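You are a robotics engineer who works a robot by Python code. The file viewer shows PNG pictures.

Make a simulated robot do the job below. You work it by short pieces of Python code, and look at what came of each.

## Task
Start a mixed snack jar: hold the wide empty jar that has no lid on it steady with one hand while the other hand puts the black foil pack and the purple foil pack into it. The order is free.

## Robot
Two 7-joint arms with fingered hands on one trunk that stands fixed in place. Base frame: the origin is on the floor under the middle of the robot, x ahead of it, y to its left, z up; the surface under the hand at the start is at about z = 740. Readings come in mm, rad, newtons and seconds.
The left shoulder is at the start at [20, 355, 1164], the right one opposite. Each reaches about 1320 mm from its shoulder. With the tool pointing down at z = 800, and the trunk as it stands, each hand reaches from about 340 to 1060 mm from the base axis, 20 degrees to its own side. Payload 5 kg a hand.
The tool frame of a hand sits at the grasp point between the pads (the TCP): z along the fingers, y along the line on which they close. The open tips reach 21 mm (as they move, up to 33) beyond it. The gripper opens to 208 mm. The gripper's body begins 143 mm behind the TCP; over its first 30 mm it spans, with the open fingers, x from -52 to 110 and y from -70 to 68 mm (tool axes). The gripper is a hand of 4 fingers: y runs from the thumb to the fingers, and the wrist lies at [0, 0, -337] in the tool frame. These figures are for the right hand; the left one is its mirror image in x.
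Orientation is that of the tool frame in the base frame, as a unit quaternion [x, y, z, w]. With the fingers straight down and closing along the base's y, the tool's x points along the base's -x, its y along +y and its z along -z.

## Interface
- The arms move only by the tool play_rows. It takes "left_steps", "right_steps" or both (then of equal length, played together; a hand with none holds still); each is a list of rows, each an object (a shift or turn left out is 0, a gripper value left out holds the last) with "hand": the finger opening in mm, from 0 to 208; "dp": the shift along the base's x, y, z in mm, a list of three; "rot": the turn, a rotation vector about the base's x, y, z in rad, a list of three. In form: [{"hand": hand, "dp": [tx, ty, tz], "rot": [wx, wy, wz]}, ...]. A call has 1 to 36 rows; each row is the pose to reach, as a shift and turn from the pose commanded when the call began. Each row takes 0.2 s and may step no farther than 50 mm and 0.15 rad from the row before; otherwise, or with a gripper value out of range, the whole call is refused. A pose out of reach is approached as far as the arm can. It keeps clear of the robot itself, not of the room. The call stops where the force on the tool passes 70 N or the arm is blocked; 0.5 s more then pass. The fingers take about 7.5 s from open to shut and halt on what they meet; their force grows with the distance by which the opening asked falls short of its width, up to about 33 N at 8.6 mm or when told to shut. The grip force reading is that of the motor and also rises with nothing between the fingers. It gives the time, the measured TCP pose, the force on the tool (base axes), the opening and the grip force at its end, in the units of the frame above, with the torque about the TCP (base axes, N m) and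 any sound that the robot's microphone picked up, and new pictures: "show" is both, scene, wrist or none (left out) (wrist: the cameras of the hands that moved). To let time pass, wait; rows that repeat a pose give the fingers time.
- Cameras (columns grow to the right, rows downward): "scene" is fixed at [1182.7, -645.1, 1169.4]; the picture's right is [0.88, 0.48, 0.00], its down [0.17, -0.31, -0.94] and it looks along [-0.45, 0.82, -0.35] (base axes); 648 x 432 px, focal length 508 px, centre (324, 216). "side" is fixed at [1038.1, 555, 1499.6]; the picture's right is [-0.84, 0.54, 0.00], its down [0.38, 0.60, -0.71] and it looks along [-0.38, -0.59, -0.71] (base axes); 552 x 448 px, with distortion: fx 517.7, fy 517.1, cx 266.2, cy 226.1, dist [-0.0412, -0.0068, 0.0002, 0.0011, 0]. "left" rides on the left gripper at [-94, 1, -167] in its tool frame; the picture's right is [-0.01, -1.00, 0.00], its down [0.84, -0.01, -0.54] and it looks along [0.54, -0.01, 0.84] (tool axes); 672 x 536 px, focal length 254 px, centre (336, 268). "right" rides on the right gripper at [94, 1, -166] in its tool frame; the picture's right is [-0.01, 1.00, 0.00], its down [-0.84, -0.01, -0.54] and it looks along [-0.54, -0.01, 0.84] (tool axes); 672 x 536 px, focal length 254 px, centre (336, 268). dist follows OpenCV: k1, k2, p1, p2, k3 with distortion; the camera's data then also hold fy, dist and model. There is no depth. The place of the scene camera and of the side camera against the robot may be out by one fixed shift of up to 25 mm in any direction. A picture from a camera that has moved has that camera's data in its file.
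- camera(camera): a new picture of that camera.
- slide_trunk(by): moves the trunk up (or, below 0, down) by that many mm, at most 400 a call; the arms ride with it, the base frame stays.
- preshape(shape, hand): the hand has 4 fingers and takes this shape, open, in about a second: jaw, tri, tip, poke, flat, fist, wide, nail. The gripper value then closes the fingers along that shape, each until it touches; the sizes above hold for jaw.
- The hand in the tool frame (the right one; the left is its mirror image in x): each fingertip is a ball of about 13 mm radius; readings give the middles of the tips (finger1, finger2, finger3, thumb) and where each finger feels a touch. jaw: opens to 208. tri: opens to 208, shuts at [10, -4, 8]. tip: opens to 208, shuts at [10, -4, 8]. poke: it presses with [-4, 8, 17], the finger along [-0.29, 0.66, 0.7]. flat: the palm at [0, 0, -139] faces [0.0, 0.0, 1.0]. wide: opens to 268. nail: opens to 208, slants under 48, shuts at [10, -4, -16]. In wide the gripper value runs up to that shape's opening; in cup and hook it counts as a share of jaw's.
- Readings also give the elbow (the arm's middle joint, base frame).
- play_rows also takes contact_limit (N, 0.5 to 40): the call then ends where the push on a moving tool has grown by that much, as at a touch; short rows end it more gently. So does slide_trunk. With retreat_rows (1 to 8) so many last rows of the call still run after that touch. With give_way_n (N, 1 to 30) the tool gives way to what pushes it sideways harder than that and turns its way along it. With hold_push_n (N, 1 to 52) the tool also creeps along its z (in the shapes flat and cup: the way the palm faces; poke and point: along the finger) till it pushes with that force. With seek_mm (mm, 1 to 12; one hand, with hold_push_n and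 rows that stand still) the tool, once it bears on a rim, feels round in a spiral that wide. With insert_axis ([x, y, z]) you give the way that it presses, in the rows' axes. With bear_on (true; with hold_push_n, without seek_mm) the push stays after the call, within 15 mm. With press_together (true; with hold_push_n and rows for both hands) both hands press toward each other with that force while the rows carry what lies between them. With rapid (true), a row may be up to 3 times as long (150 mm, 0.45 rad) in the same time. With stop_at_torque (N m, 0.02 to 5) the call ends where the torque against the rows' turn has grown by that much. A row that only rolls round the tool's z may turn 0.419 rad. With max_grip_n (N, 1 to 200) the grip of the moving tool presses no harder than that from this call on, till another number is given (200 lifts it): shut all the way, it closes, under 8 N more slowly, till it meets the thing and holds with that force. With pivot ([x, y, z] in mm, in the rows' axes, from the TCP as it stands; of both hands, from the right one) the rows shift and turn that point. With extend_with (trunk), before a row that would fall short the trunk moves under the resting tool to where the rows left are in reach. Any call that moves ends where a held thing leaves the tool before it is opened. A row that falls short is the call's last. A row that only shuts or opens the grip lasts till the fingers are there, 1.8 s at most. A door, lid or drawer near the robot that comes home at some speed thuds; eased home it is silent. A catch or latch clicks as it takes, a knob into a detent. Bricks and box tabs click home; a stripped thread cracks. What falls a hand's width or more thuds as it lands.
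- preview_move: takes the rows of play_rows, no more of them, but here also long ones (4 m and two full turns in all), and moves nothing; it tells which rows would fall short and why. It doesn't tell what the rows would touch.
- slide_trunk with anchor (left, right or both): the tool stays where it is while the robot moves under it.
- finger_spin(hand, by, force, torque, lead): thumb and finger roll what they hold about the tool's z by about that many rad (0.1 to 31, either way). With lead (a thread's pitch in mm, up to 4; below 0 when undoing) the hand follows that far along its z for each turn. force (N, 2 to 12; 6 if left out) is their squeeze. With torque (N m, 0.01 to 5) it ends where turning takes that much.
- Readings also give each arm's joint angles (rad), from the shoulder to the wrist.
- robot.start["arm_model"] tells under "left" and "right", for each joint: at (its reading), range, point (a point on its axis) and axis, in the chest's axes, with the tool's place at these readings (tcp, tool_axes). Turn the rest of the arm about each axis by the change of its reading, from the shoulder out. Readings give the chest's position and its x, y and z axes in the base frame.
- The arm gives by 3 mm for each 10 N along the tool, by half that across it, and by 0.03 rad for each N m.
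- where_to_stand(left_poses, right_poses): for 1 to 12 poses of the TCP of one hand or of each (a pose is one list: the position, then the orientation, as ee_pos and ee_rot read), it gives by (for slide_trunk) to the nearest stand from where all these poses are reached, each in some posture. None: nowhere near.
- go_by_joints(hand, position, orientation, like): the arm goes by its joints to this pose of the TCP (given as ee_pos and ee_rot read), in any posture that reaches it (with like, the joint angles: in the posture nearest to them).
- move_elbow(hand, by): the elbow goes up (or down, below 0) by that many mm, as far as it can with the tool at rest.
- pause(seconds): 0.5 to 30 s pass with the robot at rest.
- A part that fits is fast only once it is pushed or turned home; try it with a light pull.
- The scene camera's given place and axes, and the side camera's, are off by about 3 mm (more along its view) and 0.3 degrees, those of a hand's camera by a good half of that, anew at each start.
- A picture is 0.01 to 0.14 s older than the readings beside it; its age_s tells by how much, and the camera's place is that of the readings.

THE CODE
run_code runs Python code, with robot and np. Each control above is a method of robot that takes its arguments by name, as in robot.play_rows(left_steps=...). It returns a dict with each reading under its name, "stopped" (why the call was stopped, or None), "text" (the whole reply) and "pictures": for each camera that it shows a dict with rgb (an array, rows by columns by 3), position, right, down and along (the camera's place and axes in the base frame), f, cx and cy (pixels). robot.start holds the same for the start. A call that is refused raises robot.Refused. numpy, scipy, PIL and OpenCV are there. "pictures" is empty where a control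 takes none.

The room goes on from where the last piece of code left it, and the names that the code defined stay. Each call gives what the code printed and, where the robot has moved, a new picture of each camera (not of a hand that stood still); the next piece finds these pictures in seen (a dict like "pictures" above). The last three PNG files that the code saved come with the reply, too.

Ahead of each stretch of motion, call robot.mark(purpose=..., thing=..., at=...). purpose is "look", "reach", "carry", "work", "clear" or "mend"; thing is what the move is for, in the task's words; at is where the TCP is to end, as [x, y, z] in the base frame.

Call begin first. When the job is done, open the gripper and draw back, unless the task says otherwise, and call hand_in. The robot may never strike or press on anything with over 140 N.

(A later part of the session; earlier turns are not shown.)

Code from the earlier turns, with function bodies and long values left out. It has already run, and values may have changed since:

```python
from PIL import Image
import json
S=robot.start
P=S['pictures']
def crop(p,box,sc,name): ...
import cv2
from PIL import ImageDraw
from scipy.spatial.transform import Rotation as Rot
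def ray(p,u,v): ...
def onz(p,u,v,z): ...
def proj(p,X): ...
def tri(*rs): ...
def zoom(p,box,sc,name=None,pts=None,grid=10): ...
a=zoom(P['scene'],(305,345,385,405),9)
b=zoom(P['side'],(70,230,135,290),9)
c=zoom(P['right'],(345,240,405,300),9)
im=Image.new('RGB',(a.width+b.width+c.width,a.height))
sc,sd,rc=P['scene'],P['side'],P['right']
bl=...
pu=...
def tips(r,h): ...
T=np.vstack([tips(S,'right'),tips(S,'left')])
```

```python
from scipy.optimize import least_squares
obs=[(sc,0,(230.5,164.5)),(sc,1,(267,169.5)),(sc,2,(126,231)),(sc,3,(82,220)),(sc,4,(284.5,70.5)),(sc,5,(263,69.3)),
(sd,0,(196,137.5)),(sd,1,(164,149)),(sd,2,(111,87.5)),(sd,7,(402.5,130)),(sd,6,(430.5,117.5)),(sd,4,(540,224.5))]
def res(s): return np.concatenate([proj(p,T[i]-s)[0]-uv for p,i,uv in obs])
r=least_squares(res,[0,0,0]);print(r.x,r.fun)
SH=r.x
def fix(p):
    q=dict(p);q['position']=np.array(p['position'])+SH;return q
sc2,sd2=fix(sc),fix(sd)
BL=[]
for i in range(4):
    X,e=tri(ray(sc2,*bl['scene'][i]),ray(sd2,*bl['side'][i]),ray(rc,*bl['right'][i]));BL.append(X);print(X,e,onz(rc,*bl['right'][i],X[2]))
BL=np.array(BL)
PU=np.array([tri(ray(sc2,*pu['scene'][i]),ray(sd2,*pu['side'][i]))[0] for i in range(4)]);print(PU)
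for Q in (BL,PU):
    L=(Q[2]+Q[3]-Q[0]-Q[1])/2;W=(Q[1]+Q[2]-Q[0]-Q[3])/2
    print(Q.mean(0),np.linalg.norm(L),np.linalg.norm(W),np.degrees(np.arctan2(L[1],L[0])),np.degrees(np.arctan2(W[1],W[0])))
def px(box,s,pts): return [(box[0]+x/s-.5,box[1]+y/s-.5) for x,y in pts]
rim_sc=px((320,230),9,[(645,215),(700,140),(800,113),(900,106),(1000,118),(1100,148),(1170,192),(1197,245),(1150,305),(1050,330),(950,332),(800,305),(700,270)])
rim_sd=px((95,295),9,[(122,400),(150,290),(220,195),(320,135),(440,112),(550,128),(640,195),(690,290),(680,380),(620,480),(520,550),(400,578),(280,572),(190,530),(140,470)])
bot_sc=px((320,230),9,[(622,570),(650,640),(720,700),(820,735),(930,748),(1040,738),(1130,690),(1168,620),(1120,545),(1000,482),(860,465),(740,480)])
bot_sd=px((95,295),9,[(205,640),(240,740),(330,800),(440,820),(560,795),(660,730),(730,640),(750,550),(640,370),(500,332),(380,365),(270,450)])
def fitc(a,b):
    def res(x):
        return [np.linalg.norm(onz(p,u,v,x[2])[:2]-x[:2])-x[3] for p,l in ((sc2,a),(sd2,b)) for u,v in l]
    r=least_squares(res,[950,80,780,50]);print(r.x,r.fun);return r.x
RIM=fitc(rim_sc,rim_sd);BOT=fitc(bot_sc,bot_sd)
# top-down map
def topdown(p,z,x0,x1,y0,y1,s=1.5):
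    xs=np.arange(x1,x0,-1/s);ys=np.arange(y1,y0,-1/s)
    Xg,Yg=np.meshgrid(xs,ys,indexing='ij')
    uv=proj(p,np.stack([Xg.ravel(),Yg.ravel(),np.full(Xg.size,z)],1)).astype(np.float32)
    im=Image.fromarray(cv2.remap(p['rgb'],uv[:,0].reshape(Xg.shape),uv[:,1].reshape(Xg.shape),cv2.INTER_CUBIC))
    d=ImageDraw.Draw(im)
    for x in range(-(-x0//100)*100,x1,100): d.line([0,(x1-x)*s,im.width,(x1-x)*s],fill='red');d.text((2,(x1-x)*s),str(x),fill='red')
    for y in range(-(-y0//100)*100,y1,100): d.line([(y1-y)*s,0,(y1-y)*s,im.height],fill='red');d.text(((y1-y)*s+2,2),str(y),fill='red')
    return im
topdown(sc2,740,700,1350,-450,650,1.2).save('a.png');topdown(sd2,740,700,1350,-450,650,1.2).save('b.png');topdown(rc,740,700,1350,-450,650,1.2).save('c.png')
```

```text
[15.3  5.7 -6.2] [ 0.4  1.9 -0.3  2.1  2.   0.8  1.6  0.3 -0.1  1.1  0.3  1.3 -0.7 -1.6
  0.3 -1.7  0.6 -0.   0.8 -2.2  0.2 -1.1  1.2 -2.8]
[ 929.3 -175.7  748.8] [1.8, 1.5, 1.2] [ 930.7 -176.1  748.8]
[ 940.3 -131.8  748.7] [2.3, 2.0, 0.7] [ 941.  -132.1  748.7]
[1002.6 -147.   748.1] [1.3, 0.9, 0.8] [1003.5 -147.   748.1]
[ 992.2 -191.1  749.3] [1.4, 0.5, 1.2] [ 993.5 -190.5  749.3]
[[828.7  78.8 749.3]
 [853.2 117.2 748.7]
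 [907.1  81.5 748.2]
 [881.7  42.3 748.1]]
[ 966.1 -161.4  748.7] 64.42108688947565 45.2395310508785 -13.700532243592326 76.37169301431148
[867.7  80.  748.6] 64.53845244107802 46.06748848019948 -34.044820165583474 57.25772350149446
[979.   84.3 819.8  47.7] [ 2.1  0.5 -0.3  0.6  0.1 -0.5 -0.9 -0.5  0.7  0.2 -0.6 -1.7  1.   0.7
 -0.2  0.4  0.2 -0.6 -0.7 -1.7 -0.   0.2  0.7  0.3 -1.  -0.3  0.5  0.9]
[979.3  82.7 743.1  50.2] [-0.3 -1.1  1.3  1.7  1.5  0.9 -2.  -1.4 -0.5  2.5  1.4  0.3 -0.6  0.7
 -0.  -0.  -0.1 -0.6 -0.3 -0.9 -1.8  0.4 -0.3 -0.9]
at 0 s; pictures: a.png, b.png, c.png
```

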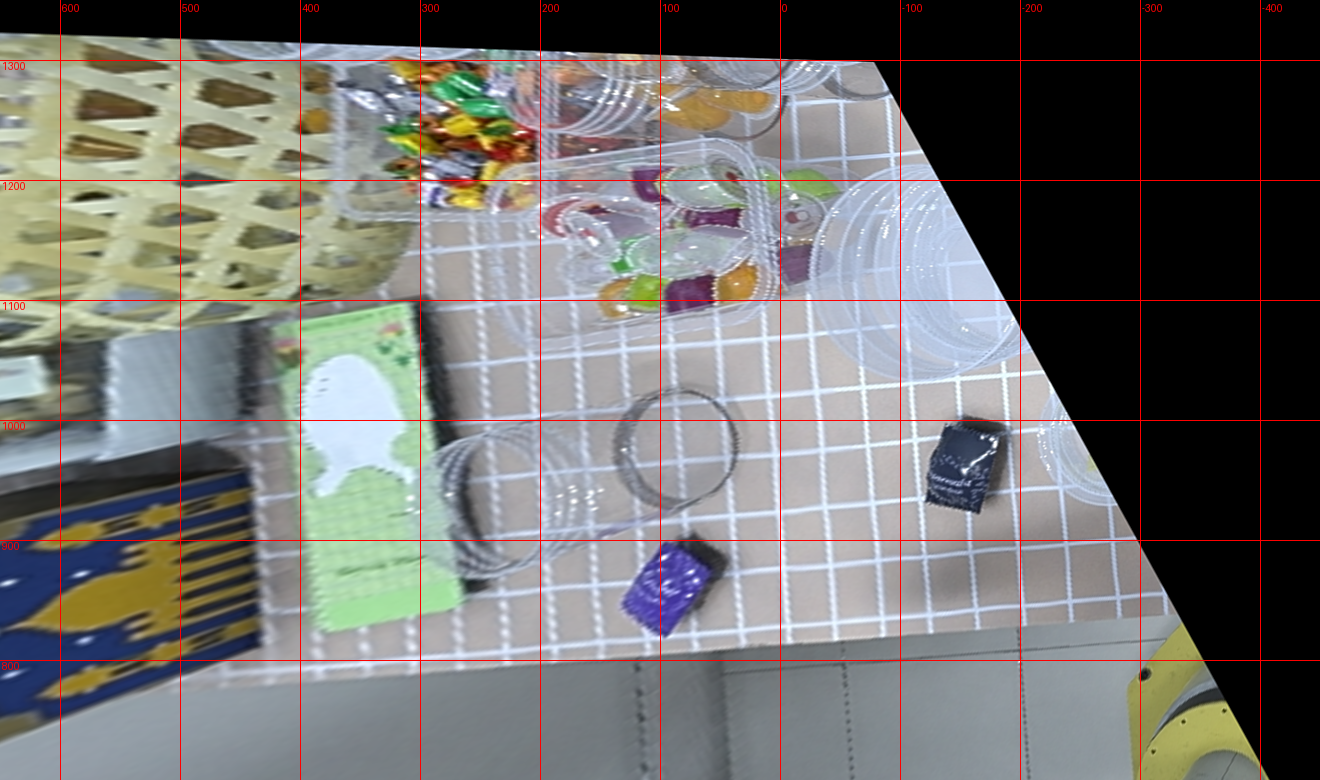

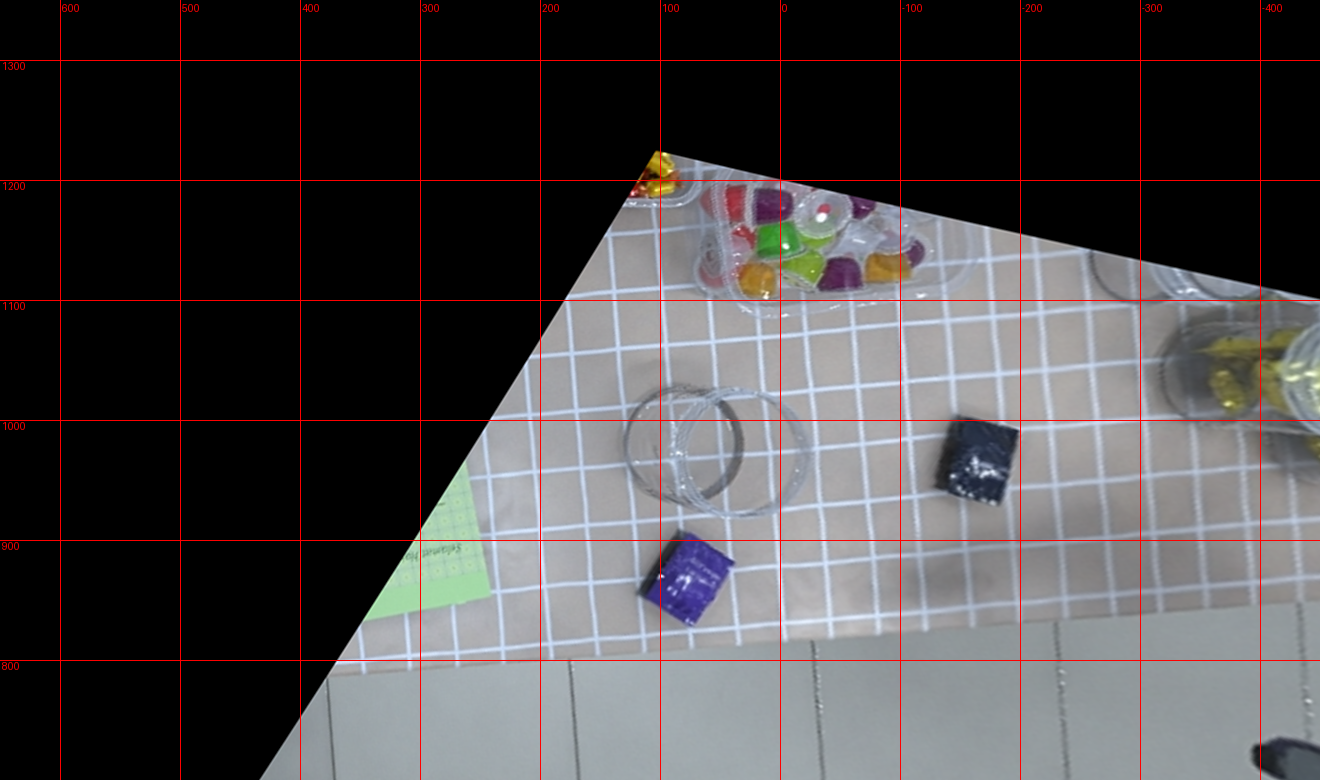

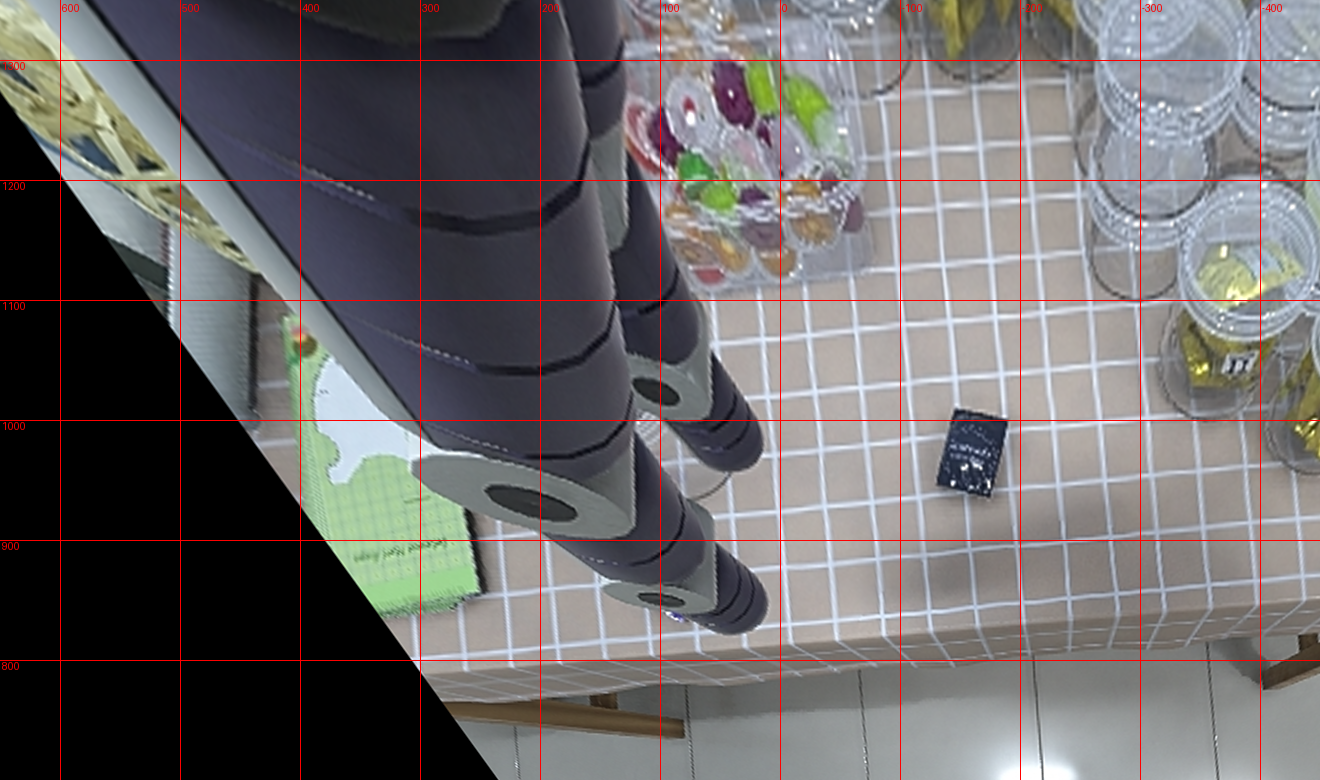

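```python
Rr=Rot.from_quat(S['right_ee_rot']);pr=np.array(S['right_ee_pos'])
def intool(p,uv,x,R=Rr,t=pr):
    o,d=ray(p,*uv);o=R.inv().apply(o-t);d=R.inv().apply(d);return o+d*(x-o[0])/d[0]
for x in (-44,-46,-48):
    print(x,[intool(sc2,uv,x) for uv in [(272.5,145.5),(264,106),(237,48),(135,195),(143.5,134.5),(174,55)]])
# box corners
b0=onz(sc2,400,215,740);b1=onz(sc2,464,224,740);print('box',b0,b1)
for b,uv in ((b0,(402.5,167.5)),(b1,(470,175))):
    print(tri((b,np.array([0,0,1.])),ray(sc2,*uv)))
# lidded jar near the black pack
print('jar2 top',tri(ray(sd2,27,184),ray(rc,265,326)), 'jar3',tri(ray(sc2,482,410),ray(rc,299,371)))
def ori(head,tilt):
    # fingers down, turned by head (deg) about z, then leaned so that they point toward head by tilt
    return Rot.from_euler('z',head,degrees=True)*Rot.from_euler('y',-tilt,degrees=True)*Rot.from_quat([0,1,0,0])
JAR=np.array([979.2,83.5])
RL=ori(-50,68); print(RL.as_matrix().round(2).tolist())
gL=np.array([*JAR,784.5])-RL.apply([0,0,20]); print('left grasp',gL)
RP=ori(146.6,3); gP=np.array([867.7,80,754])-RP.apply([29,0,17]);print('purple',gP)
RB=ori(-13.7,10); gB=np.array([966.6,-161.4,754])-RB.apply([29,0,17]);print('black',gB)
RJ=ori(62,42); gJ=np.array([*JAR,833])-RJ.apply([29,0,17]);print('jar',gJ)
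for n,g,R in (('P',gP,RP),('B',gB,RB),('J',gJ,RJ)):
    w=g+R.apply([0,0,-337]);print(n,w,np.linalg.norm(w-[20,-355,1164]),robot.where_to_stand(right_poses=[[*map(float,g),*map(float,R.as_quat())]])['text'])
print(gL+RL.apply([0,0,-337]),robot.where_to_stand(left_poses=[[*map(float,gL),*map(float,RL.as_quat())]])['text'])
```

```text
-44 [array([-44. , 108.7, -28.5]), array([-44. ,  93.5, -79.6]), array([ -44. ,   47. , -147.2]), array([ -44. , -114.8,  -28.7]), array([-44. , -96.3, -79.7]), array([ -44. ,  -48.7, -144.7])]
-46 [array([-46. , 105.7, -29.4]), array([-46. ,  90.6, -80.1]), array([ -46. ,   44.3, -147.3]), array([ -46. , -116.5,  -29.5]), array([-46. , -98.2, -80.2]), array([ -46. ,  -50.8, -144.8])]
-48 [array([-48. , 102.7, -30.2]), array([-48. ,  87.6, -80.6]), array([ -48. ,   41.7, -147.5]), array([ -48. , -118.2,  -30.3]), array([ -48. , -100. ,  -80.8]), array([ -48. ,  -52.9, -145. ])]
box [812.4 433.8 740. ] [959.9 449.  740. ]
(array([812.2, 433.8, 856. ]), [0.2, 0.2])
(array([960.8, 449.2, 855. ]), [0.9, 0.9])
jar2 top (array([1037.2, -354.6,  830.3]), [1.6, 1.6]) jar3 (array([1144.1, -291.9,  859.6]), [12.2, 12.2])
[[-0.24, 0.77, 0.6], [0.29, 0.64, -0.71], [-0.93, 0.0, -0.37]]
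left grasp [967.3  97.7 792. ]
purple [844.3  95.5 772.5]
black [ 991.5 -167.5  775.8]
jar [984.   92.5 865. ]
P [ 859.    85.7 1109. ] 949.3049705705743 by: None
B [ 934.6 -153.6 1107.7] 938.2281278377902 by: None
J [ 878.1 -106.6 1115.5] 894.6542037533452 by: 0.0
[766.4 337.1 918.2] by: 0.0
at 0 s; pictures: scene, side
```

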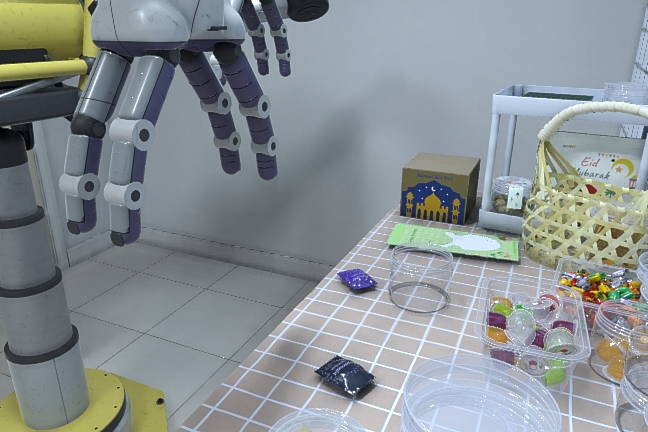

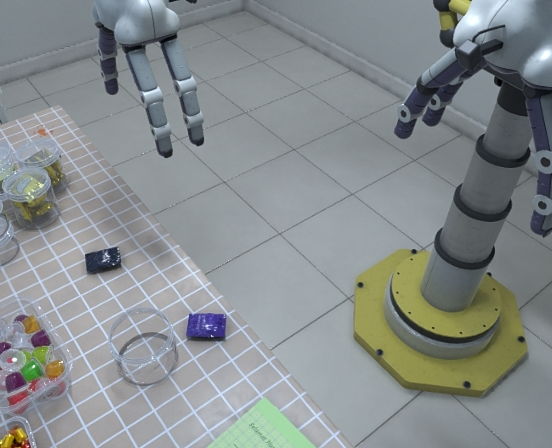

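```python
AM=S['arm_model'];CH=np.array(S['chest position']);CA=np.array(S['chest axes']).T
def fk(h,q,allp=False):
    m=AM[h];R=np.eye(3);t=np.zeros(3);pts=[]
    for a,p,q0,qi in zip(m['axis'],m['point'],m['at'],q):
        a=np.array(a);a=a/np.linalg.norm(a);p=np.array(p)
        pts.append(CH+CA@(R@p+t))
        Ri=Rot.from_rotvec(a*(qi-q0)).as_matrix();ti=p-Ri@p
        t=R@ti+t;R=R@Ri
    pos=CH+CA@(R@np.array(m['tcp'])+t);Rt=Rot.from_matrix(CA@R@np.array(m['tool_axes']).T)
    return (pos,Rt,np.array(pts)) if allp else (pos,Rt)
q=list(AM['right']['at'])
for q4 in (0.035,0.2,0.35,0.5,0.65,0.8,1.0,1.2):
    q[3]=q4;_,_,pts=fk('right',q,True);print(q4,np.linalg.norm(pts[5]-pts[1]))
def wts(h,g,R): return robot.where_to_stand(**{h+'_poses':[[*map(float,g),*map(float,R.as_quat())]]})['text']
for t in (10,13,16,20,25):
    R=ori(-13.7,t); g=np.array([966.6,-161.4,754])-R.apply([29,0,17]);w=g+R.apply([0,0,-337]);print('B',t,np.linalg.norm(w-[20,-355,1164]),wts('right',g,R))
for t in (0,-3,-6,-10,-15):
    R=ori(146.6,t); g=np.array([867.7,80,754])-R.apply([29,0,17]);w=g+R.apply([0,0,-337]);print('P',t,np.linalg.norm(w-[20,-355,1164]),wts('right',g,R))
```

```text
0.035 981.1526081810033
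0.2 982.5458300295747
0.35 978.0211128797804
0.5 968.0064959559652
0.65 952.5585638218222
0.8 931.7646255923613
1.0 895.9308640478315
1.2 851.1658803045391
B 10 938.2281278377902 by: None
B 13 921.8534307133126 by: 0.0
B 16 905.7546471803804 by: 0.0
B 20 884.8233181095396 by: 0.0
B 25 859.7276546970406 by: 0.0
P 0 940.5526503702054 by: None
P -3 932.1849197370387 by: 0.0
P -6 924.2354615981745 by: 0.0
P -10 914.3436316107781 by: 0.0
P -15 903.2209407017276 by: 0.0
at 0 s; pictures: scene, side
```

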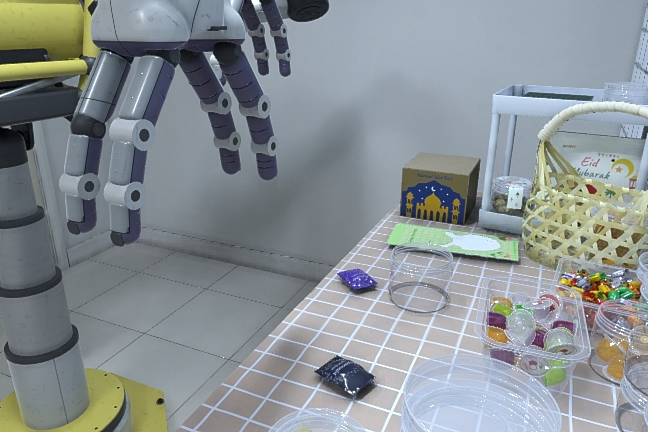

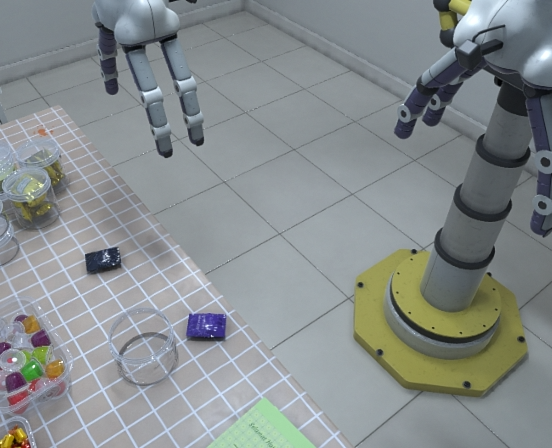

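```python
from scipy.interpolate import CubicSpline, PchipInterpolator
from scipy.spatial.transform import Slerp
def row(p0,R0,p,R,hand=None):
    d={'dp':[float(x) for x in np.array(p)-p0],'rot':[float(x) for x in (R*R0.inv()).as_rotvec()]}
    if hand is not None:d['hand']=float(hand)
    return d
pl=np.array(S['left_ee_pos']);Rl=Rot.from_quat(S['left_ee_rot'])
for t,lean in ((3,0),(1,0),(0,0),(0,2)):
    R=ori(146.6,t)*Rot.from_euler('x',lean,degrees=True); g=np.array([867.7,80,754])-R.apply([29,0,17]);w=g+R.apply([0,0,-337])
    rows=[row(pr,Rr,g+[-10,-10,110],R),row(pr,Rr,g,R)]
    r=robot.preview_move(right_steps=rows);print(t,lean,np.linalg.norm(w-[20,-355,1164]),r['text'])
pre=gL-RL.apply([0,0,230])+[0,0,30];print(pre)
print(robot.preview_move(left_steps=[row(pl,Rl,pre,RL),row(pl,Rl,gL,RL)]))
```

```text
3 0 949.3049705705743 every row is in reach
right fingertips at the last pose, as now bent (base frame): [[805.0, -17.0, 762.0], [756.0, 15.0, 766.0], [884.0, 209.0, 766.0], [933.0, 178.0, 764.0]]
1 0 943.4290383245885 every row is in reach
right fingertips at the last pose, as now bent (base frame): [[805.0, -17.0, 763.0], [756.0, 15.0, 764.0], [884.0, 209.0, 764.0], [933.0, 178.0, 764.0]]
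0 0 940.5526503702054 every row is in reach
right fingertips at the last pose, as now bent (base frame): [[804.0, -17.0, 763.0], [756.0, 15.0, 763.0], [883.0, 209.0, 763.0], [932.0, 178.0, 764.0]]
0 2 929.684186792392 every row is in reach
right fingertips at the last pose, as now bent (base frame): [[804.0, -17.0, 758.0], [756.0, 15.0, 758.0], [883.0, 209.0, 767.0], [932.0, 178.0, 768.0]]
[830.2 261.1 908.2]
{'stopped': None, 'text': 'every row is in reach\nleft fingertips at the last pose, as now bent (base frame): [[1069.0, 159.0, 817.0], [1055.0, 175.0, 763.0], [875.0, 25.0, 763.0], [889.0, 8.0, 817.0]]', 'every row is in reach': '', 'left fingertips at the last pose, as now bent (base frame)': [[1069.0, 159.0, 817.0], [1055.0, 175.0, 763.0], [875.0, 25.0, 763.0], [889.0, 8.0, 817.0]], 'pictures': {}}
at 0 s; pictures: scene, side
```

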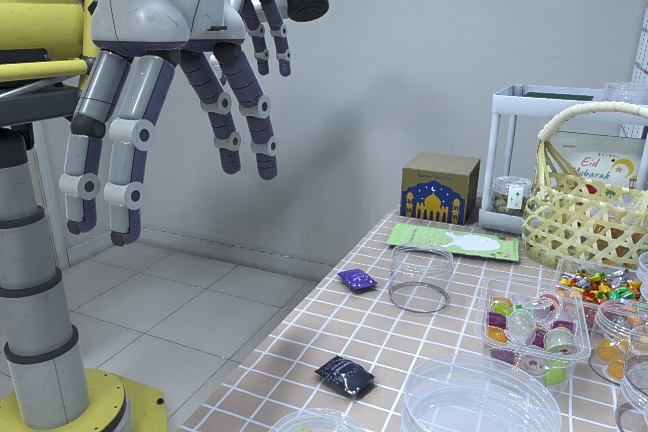

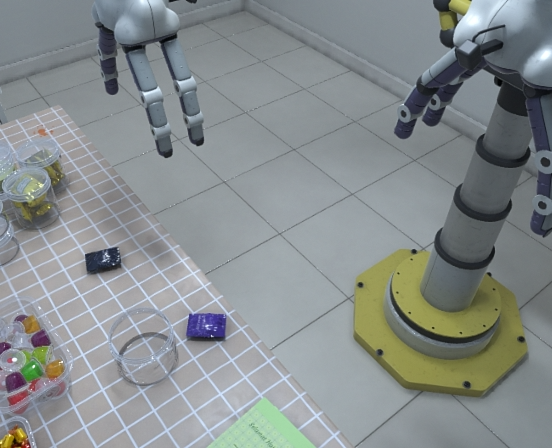

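```python
def handpts(h,gap):
    # spheres (centre, radius) in tool frame
    out=[];ty=gap/2+13
    base=np.array([47,-146.]);ch=np.array([[94,-80],[111,-29.5],[116,9.]])-base
    L=np.linalg.norm(ch[2]);a=np.arcsin((ty-47)/L)-np.arctan2(*ch[2]);M=np.array([[np.cos(a),np.sin(a)],[-np.sin(a),np.cos(a)]])
    c=np.vstack([base,base+ch@M.T*[1,.975]])
    for sx in (-29,29):
        for sy in (-1,1):
            for i,(r0,r1) in enumerate(((23,21),(21,18),(18,13))):
                for s in np.linspace(0,1,6):
                    y,z=c[i]*(1-s)+c[i+1]*s;out.append([sx,sy*y,z,r0*(1-s)+r1*s])
    for x in (-28,0,28):
        for y in (-42,0,42):
            for z in (-165,-195): out.append([x,y,z,32])
    for z in (-240,-280,-337): out.append([0,0,z,60])
    sg=1 if h=='right' else -1
    out+= [[sg*94,0,-166,24],[sg*70,0,-175,18]]
    return np.array(out)
def world(h,p,R,gap):
    a=handpts(h,gap);return np.c_[np.array(p)+R.apply(a[:,:3]),a[:,3]]
def dd(A,B): return (np.linalg.norm(A[:,None,:3]-B[None,:,:3],axis=2)-A[:,None,3]-B[None,:,3]).min()
def dcyl(A,c,r,top):
    dr=np.maximum(np.linalg.norm(A[:,:2]-c,axis=1)-r,0);dz=np.maximum(A[:,2]-top,0);return (np.hypot(dr,dz)-A[:,3]).min()
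def dbox(A,lo,hi):
    return (np.linalg.norm(np.maximum(np.maximum(lo-A[:,:3],A[:,:3]-hi),0),axis=1)-A[:,3]).min()
def room(A): return dict(table=dbox(A,np.array([780,-900,0]),np.array([1500,900,740])),jar=dcyl(A,JAR,50.5,820),box=dbox(A,np.array([800,432,740]),np.array([965,600,857])),rack=dbox(A,np.array([985,430,740]),np.array([1400,700,1010])),jelly=dbox(A,np.array([1100,-80,740]),np.array([1260,70,830])),jar2=dcyl(A,np.array([1040,-356]),50,840),jar3=dcyl(A,np.array([1145,-298]),55,940),card=dbox(A,np.array([820,245,740]),np.array([1100,400,752])))
def ease(n,a=.25,b=.25):
    t=(np.arange(n*20)+.5)/(n*20);v=np.ones_like(t)
    if a>0:v=np.minimum(v,np.sin(np.minimum(t/a,1)*np.pi/2))
    if b>0:v=np.minimum(v,np.sin(np.minimum((1-t)/b,1)*np.pi/2))
    s=np.cumsum(v);return (s/s[-1])[19::20]
def bez(pts,s):
    pts=np.array(pts,float)
    def f(u):
        q=pts
        while len(q)>1:q=q[:-1]*(1-u)+q[1:]*u
        return q[0]
    us=np.linspace(0,1,201);C=np.array([f(u) for u in us]);l=np.r_[0,np.cumsum(np.linalg.norm(np.diff(C,axis=0),axis=1))]
    return [f(u) for u in np.interp(s,l/max(l[-1],1e-9),us)]
def path(pts,R0,R1,n,a=.25,b=.25,r0=0,r1=1):
    s=ease(n,a,b);sl=Slerp([0,1],Rot.concatenate([R0,R1]))
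    return list(zip(bez(pts,s),[sl(float(np.clip((u-r0)/(r1-r0),0,1))) for u in s]))
def rows(p0,R0,pa,hand=None):
    return [row(p0,R0,p,R,hand[i] if hasattr(hand,'__len__') else hand) for i,(p,R) in enumerate(pa)]
def steps(p0,R0,pa):
    q=[(p0,R0)]+pa
    return round(max(np.linalg.norm(a[0]-b[0]) for a,b in zip(q,q[1:])),1),round(max((a[1]*b[1].inv()).magnitude() for a,b in zip(q,q[1:])),3)
def check(paL,gl,paR,gr):
    m={}
    for i,((p,R),(p2,R2)) in enumerate(zip(paL,paR)):
        A=world('left',p,R,gl[i] if hasattr(gl,'__len__') else gl);B=world('right',p2,R2,gr[i] if hasattr(gr,'__len__') else gr)
        d={'hands':dd(A,B),**{'L'+k:v for k,v in room(A).items()},**{'R'+k:v for k,v in room(B).items()}}
        for k,v in d.items():
            if k not in m or v<m[k][0]: m[k]=(round(float(v),1),i)
    return {k:v for k,v in m.items() if v[0]<70}
RP=ori(146.6,2); gP=np.array([867.7,80,754])-RP.apply([29,0,17])
hovP=gP+[0,0,75]
preL=gL-RL.apply([0,0,250])+[0,0,25]
n=27
paR=path([pr,[835,60,985],hovP+[0,0,70],hovP],Rr,RP,n,r1=.93)
paL=path([pl,[680,300,1010],preL],Rl,RL,n)
gr=np.maximum(208-5.2*np.arange(n),60);gl=np.maximum(208-5.2*np.arange(n),128)
print(steps(pr,Rr,paR),steps(pl,Rl,paL),check(paL,gl,paR,gr))
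print(check([(preL,RL)],128,[(gP,RP)],60))
print(robot.preview_move(left_steps=rows(pl,Rl,paL,128),right_steps=rows(pr,Rr,paR,60))['text'])
```

```text
(np.float64(18.0), 0.124) (np.float64(15.8), 0.066) {'hands': (56.8, 26), 'Lbox': (50.7, 26), 'Rjar': (29.5, 26)}
{'hands': (50.8, 0), 'Lbox': (50.7, 0), 'Rtable': (-1.4, 0), 'Rjar': (18.8, 0)}
every row is in reach
left fingertips at the last pose, as now bent (base frame): [[920.0, 336.0, 935.0], [906.0, 353.0, 882.0], [726.0, 203.0, 882.0], [740.0, 186.0, 935.0]]
right fingertips at the last pose, as now bent (base frame): [[805.0, -17.0, 838.0], [756.0, 15.0, 840.0], [884.0, 209.0, 840.0], [933.0, 178.0, 839.0]]
at 0 s; pictures: scene, side
```

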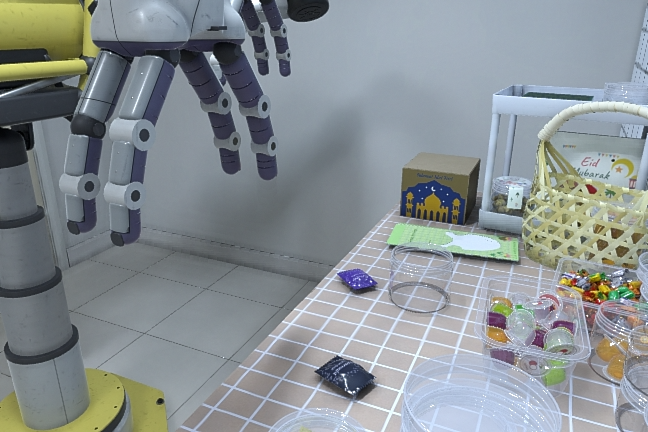

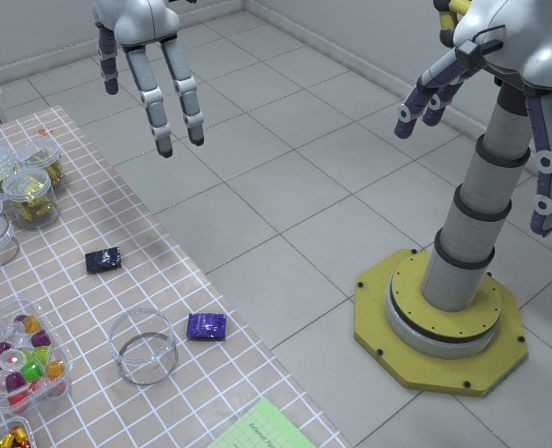

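```python
def L(v): return [float(x) for x in v]
robot.mark(purpose='reach',thing='purple foil pack',at=L(gP))
r=robot.play_rows(left_steps=rows(pl,Rl,paL,128),right_steps=rows(pr,Rr,paR,60),show='both')
print(r['text'])
cL=(preL,RL);cR=(hovP,RP)
print(tips(r,'right'),tips(r,'left'),hovP,preL)
r1=r
```

```text
time_s: 5.9
left_ee_pos: [818.5, 274.9, 911.4]
left_ee_rot: [0.35, 0.752, -0.236, 0.507]
left_contact_force: [0.2, 0.1, -0.3]
left_ft_torque: [0.01, 0.05, 0.01]
left_finger_gap: 126.3
left_finger_force: 0.1
left_shape: jaw
left_fingertips: [[-29.0, 76.7, 8.0], [28.9, 76.3, 7.6], [29.4, -77.7, 7.8], [-29.5, -77.5, 8.5]]
left_joint angles: [1.131, 1.141, -1.279, 1.902, -1.419, 0.363, -1.958]
left_elbow: [246.7, 805.9, 1068.9]
right_ee_pos: [843.9, 95.2, 846.9]
right_ee_rot: [0.958, -0.288, -0.016, -0.005]
right_contact_force: [-0.4, 0.5, 0.6]
right_ft_torque: [0.02, 0.0, -0.01]
right_finger_gap: 59.3
right_finger_force: 0.1
right_shape: jaw
right_fingertips: [[29.2, 41.4, 7.8], [-29.3, 42.0, 8.1], [-29.3, -43.4, 8.7], [29.0, -43.0, 8.4]]
right_joint angles: [1.648, -0.155, -1.705, 0.707, -1.377, 1.538, -0.134]
right_elbow: [519.8, -239.2, 1195.5]
left joints allow a turn about the tool's z of: [1.047, -6.283]
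right joints allow a turn about the tool's z of: [3.142, -2.793]
trunk travel left (down, up): [-541.0, 80.0]
chest position: [-0.2, 0.5, 1162.9]
chest axes: [[1.0, 0.0, -0.0019], [0.0, 1.0, 0.0001], [0.0019, -0.0001, 1.0]]
[[845.2  44.7 838.1]
 [796.1  76.5 839.8]
 [843.2 147.7 839.2]
 [891.6 115.2 837.5]] [[889.  310.3 935.3]
 [874.4 326.9 881.8]
 [756.6 227.8 881.2]
 [771.4 210.5 935.6]] [844.   95.6 847. ] [818.3 275.3 910.6]
at 6 s; pictures: scene, right, left, side
```

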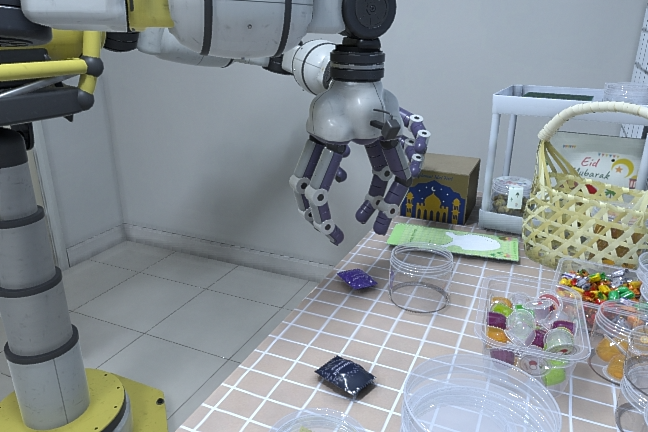

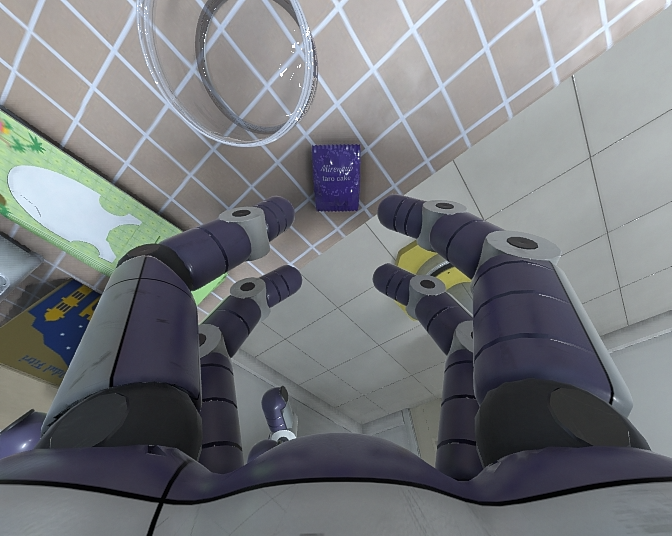

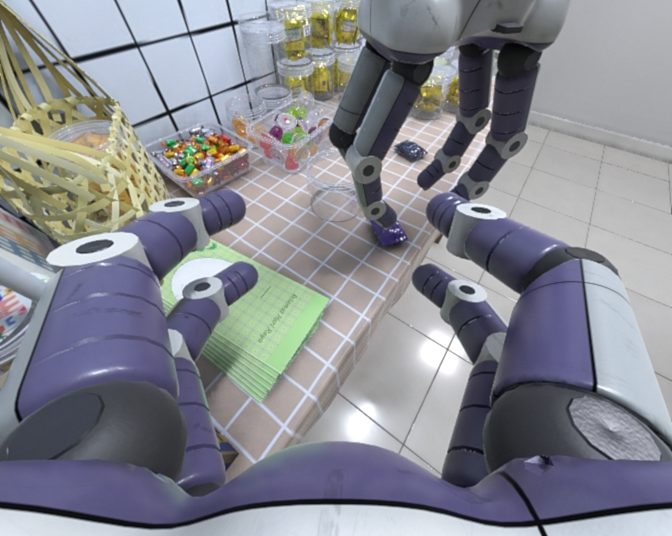

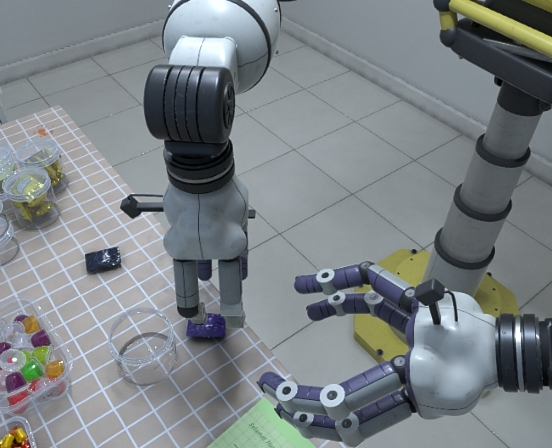

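```python
H1={k:v for k,v in seen.items()}
rc1,lc1=H1['right'],H1['left']
def circ(c,r,z,n=48): a=np.linspace(0,2*np.pi,n,endpoint=False);return np.c_[c[0]+r*np.cos(a),c[1]+r*np.sin(a),np.full(n,z)]
zoom(rc1,(290,130,385,225),10,'a.png',PU)
zoom(rc1,(120,0,335,160),6,'b.png',np.vstack([circ(JAR,47.7,820),circ(JAR,50,743)]),20)
zoom(lc1,(290,140,420,255),8,'c.png',np.vstack([circ(JAR,47.7,820,24),circ(JAR,50,743,24),PU]))
R1=Rot.from_quat(r1['right_ee_rot']);p1=np.array(r1['right_ee_pos'])
R1l=Rot.from_quat(r1['left_ee_rot']);p1l=np.array(r1['left_ee_pos'])
print([intool(rc1,uv,x,R1,p1) for uv,x in [((444,206),45),((519,242),47),((241,213),45)]])
print([intool(lc1,uv,x,R1l,p1l) for uv,x in [((176,204),-45),((96,246),-47),((481,211),-45)]])
print([intool(rc,uv,x) for uv,x in [((529,209),45),((568,251),47),((143,217),45)]])
```

```text
[array([ 45. ,  60.3, -29. ]), array([ 47. ,  72. , -77.4]), array([ 45. , -51.3, -35.6])]
[array([-45. ,  92.7, -25.5]), array([-47. ,  93.8, -81. ]), array([-45. , -81.4, -30.2])]
[array([ 45. , 102.5, -36.8]), array([ 47. ,  84.4, -86.3]), array([  45. , -100.3,  -42.1])]
at 6 s; pictures: a.png, b.png, c.png
```

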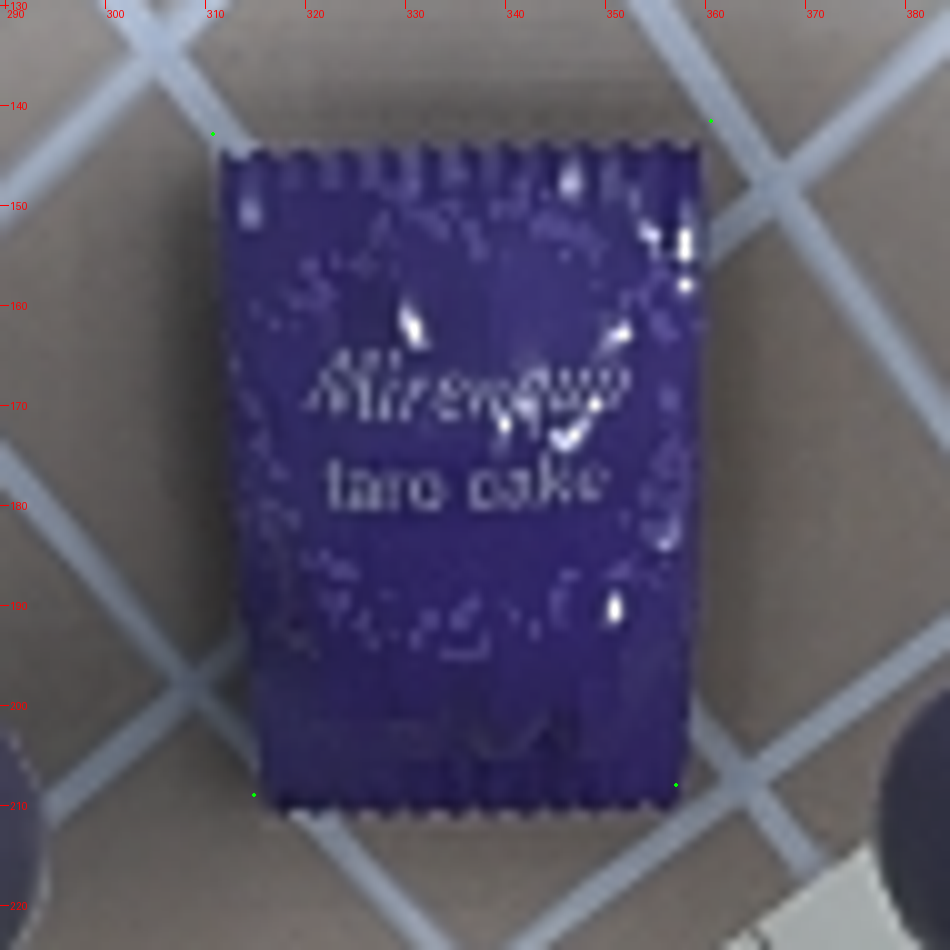

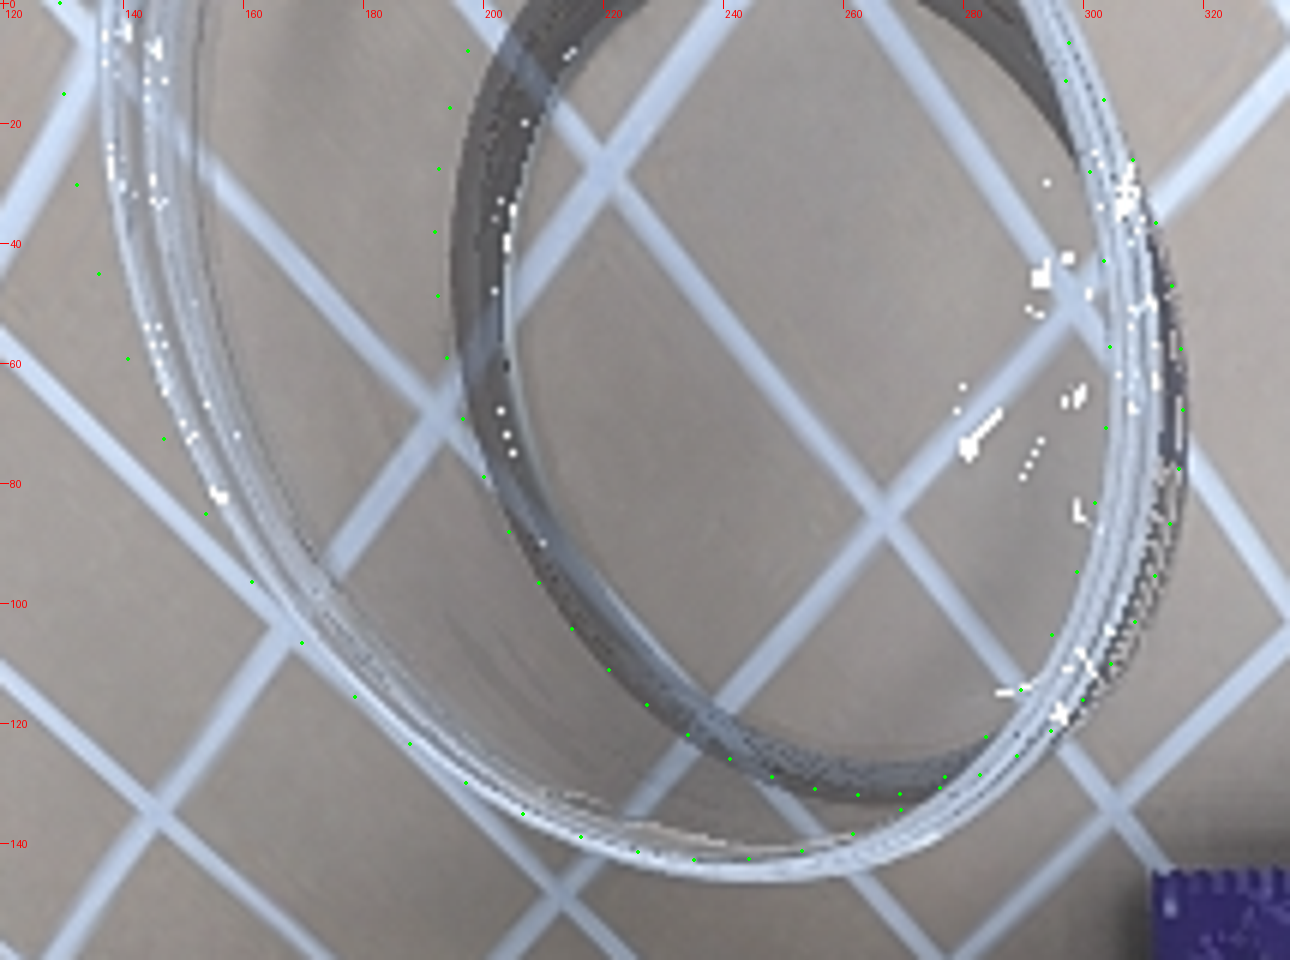

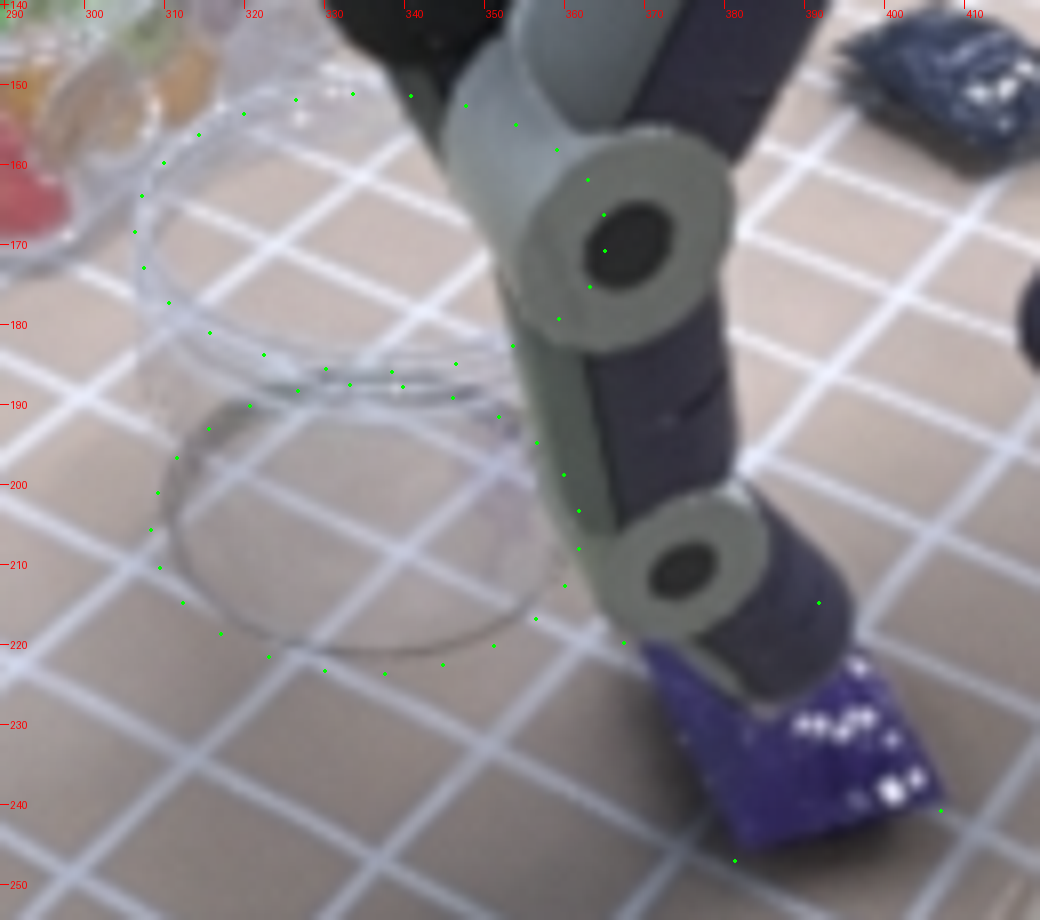

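```python
pu1=[(357.6,210.5),(315.7,211.3),(311.4,144.6),(359.6,143.7)]
PU1=np.array([onz(rc1,*uv,748.6) for uv in pu1]);print(PU1)
def desc(Q):
    Lg=(Q[2]+Q[3]-Q[0]-Q[1])/2;W=(Q[1]+Q[2]-Q[0]-Q[3])/2
    print(Q.mean(0),np.linalg.norm(Lg),np.linalg.norm(W),np.degrees(np.arctan2(Lg[1],Lg[0])),np.degrees(np.arctan2(W[1],W[0])))
desc(PU1)
for i in range(4): print(tri(ray(rc1,*pu1[i]),ray(sc2,*pu['scene'][i]),ray(sd2,*pu['side'][i])))
print(tri(ray(rc1,*pu1[0]),ray(lc1,408,239.5)),tri(ray(rc1,*pu1[1]),ray(lc1,382.5,245.5)))
rim_r=px((120,0),6,[(98,30),(103,180),(130,320),(185,470),(270,600),(400,740),(560,835),(700,876)])
bot_r=px((120,0),6,[(490,70),(452,200),(452,330),(490,490),(570,630),(690,740),(860,800),(1188,420),(1170,280),(1160,570)])
rim_l=px((290,140),8,[(137,235),(165,160),(245,110),(350,88),(160,295),(230,340),(330,360),(440,355)])
def fitc2(ls,x0):
    def res(x): return [np.linalg.norm(onz(p,u,v,x[2])[:2]-x[:2])-x[3] for p,l in ls for u,v in l]
    r=least_squares(res,x0);print(r.x,r.fun);return r.x
fitc2([(sc2,rim_sc),(sd2,rim_sd),(rc1,rim_r),(lc1,rim_l)],RIM)
fitc2([(sc2,bot_sc),(sd2,bot_sd),(rc1,bot_r)],BOT)
print([intool(lc1,uv,-x,R1,p1) for uv,x in [((374.8,210.8),45),((368,170),47)]])
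```

```text
[[825.7  80.  748.6]
 [850.6 118.1 748.6]
 [905.6  81.8 748.6]
 [880.8  44.  748.6]]
[865.7  81.  748.6] 65.87864963018602 45.329837304803455 -33.27728376919985 56.763737960348685
(array([827.9,  79.4, 749.6]), [1.7, 0.6, 2.1])
(array([852.3, 117.6, 748.9]), [1.6, 0.6, 2.2])
(array([906.5,  81.7, 748.2]), [1.0, 1.5, 2.4])
(array([881.3,  43.2, 748.2]), [1.0, 1.8, 2.3])
(array([827.8,  79.3, 753.7]), [0.2, 0.2]) (array([852.1, 116.8, 753.2]), [0.2, 0.2])
[979.1  83.5 820.2  47.5] [ 2.2  0.4 -0.4  0.5  0.  -0.4 -0.8 -0.3  1.1  0.5 -0.2 -1.4  1.3  0.5
 -0.9 -0.5 -0.8 -1.4 -1.1 -1.5  0.7  1.3  2.   1.7  0.2  0.5  1.   1.
 -2.9 -2.3 -1.4 -0.3 -0.2  0.5  0.7  1.8 -0.2  0.4  1.   2.2  0.7 -0.2
 -2.2 -2.9]
[978.9  82.9 742.9  50.1] [-0.5 -1.2  1.2  1.8  1.7  1.2 -1.5 -0.9 -0.   2.8  1.5  0.2 -0.   1.2
  0.3  0.  -0.3 -0.9 -0.7 -1.3 -1.9  0.6  0.2 -0.3 -2.5 -1.4 -0.7  0.4
  0.9  0.8  0.7 -0.1 -0.8 -0.3]
[array([-45. , -68.7, -22.5]), array([-47. , -83.3, -75.4])]
at 6 s; pictures: none, as the robot has not moved
```

```python
def tdarr(p,z,x0,x1,y0,y1):
    Xg,Yg=np.meshgrid(np.arange(x0,x1,1.),np.arange(y0,y1,1.),indexing='ij')
    uv=proj(p,np.stack([Xg.ravel(),Yg.ravel(),np.full(Xg.size,z)],1)).astype(np.float32)
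    a=cv2.remap(p['rgb'][:,:,2].astype(np.float32),uv[:,0].reshape(Xg.shape),uv[:,1].reshape(Xg.shape),cv2.INTER_LINEAR)
    a=cv2.GaussianBlur(a,(0,0),1.5)-cv2.GaussianBlur(a,(0,0),8);return a/np.linalg.norm(a)
cams={'sc':sc2,'sd':sd2,'r0':rc,'r1':rc1}
zs=np.arange(725,756,.5)
ks=list(cams)
for i in range(4):
    for j in range(i+1,4):
        c=[(tdarr(cams[ks[i]],z,835,930,-90,0)*tdarr(cams[ks[j]],z,835,930,-90,0)).sum() for z in zs]
        print(ks[i],ks[j],zs[np.argmax(c)],round(max(c),2))
```

```text
sc sd 738.5 0.73
sc r0 740.5 0.96
sc r1 737.5 0.59
sd r0 737.0 0.94
sd r1 739.5 0.45
r0 r1 734.5 0.34
at 6 s; pictures: none, as the robot has not moved
```

```python
JAR=np.array([978.8,83.0])
PIN=np.array([29,-0.5,8.2])
gP=np.array([866.4,80.6,753.8])-RP.apply(PIN)
robot.mark(purpose='reach',thing='purple foil pack',at=L(gP))
a=gP+[0,0,7]
pa=path([cR[0],a],RP,RP,6,.35,.45)
r=robot.play_rows(right_steps=rows(*cR,pa));cR=(a,RP)
print(r['stopped'],r['right_ee_pos'],r['right_contact_force'])
if r['stopped'] is None:
    r=robot.play_rows(right_steps=rows(*cR,[(gP+[0,0,3],RP),(gP,RP)]),contact_limit=4);cR=(gP,RP)
print(r['text']);print(tips(r,'right'),gP)
```

```text
None [842.5, 97.1, 769.9] [0.1, 0.0, -0.7]
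time_s: 8.2
left_ee_pos: [818.5, 275.1, 911.3]
left_ee_rot: [0.349, 0.752, -0.235, 0.507]
left_contact_force: [-0.2, -0.2, 0.3]
left_ft_torque: [0.01, -0.02, 0.01]
left_finger_gap: 126.3
left_finger_force: 0.1
left_shape: jaw
left_fingertips: [[-29.0, 76.7, 8.0], [28.9, 76.3, 7.6], [29.4, -77.7, 7.8], [-29.5, -77.5, 8.5]]
left_joint angles: [1.131, 1.141, -1.279, 1.902, -1.422, 0.361, -1.955]
left_elbow: [246.7, 805.9, 1068.9]
right_ee_pos: [842.7, 95.8, 764.0]
right_ee_rot: [0.957, -0.289, -0.017, -0.004]
right_contact_force: [-0.9, -0.7, 3.0]
right_ft_torque: [-0.11, -0.03, -0.01]
right_finger_gap: 59.3
right_finger_force: 0.1
right_shape: jaw
right_fingertips: [[29.2, 41.4, 7.8], [-29.3, 42.0, 8.1], [-29.3, -43.4, 8.7], [29.0, -43.0, 8.4]]
right_touch: [[36.7, 41.4, 24.0], -, -, -]
right_joint angles: [1.56, -0.159, -1.74, 0.7, -1.415, 1.461, -0.136]
right_elbow: [516.5, -236.4, 1150.3]
right joints allow a turn about the tool's z of: [3.142, -2.793]
trunk travel left (down, up): [-541.0, 80.0]
chest position: [-0.3, 0.6, 1162.9]
chest axes: [[1.0, 0.0, -0.0017], [0.0, 1.0, 0.0], [0.0017, 0.0, 1.0]]
[[843.9  45.3 755.3]
 [794.8  77.2 757. ]
 [842.1 148.3 756.2]
 [890.4 115.7 754.5]] [842.2  96.  763. ]
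at 8 s; pictures: scene, right, side
```

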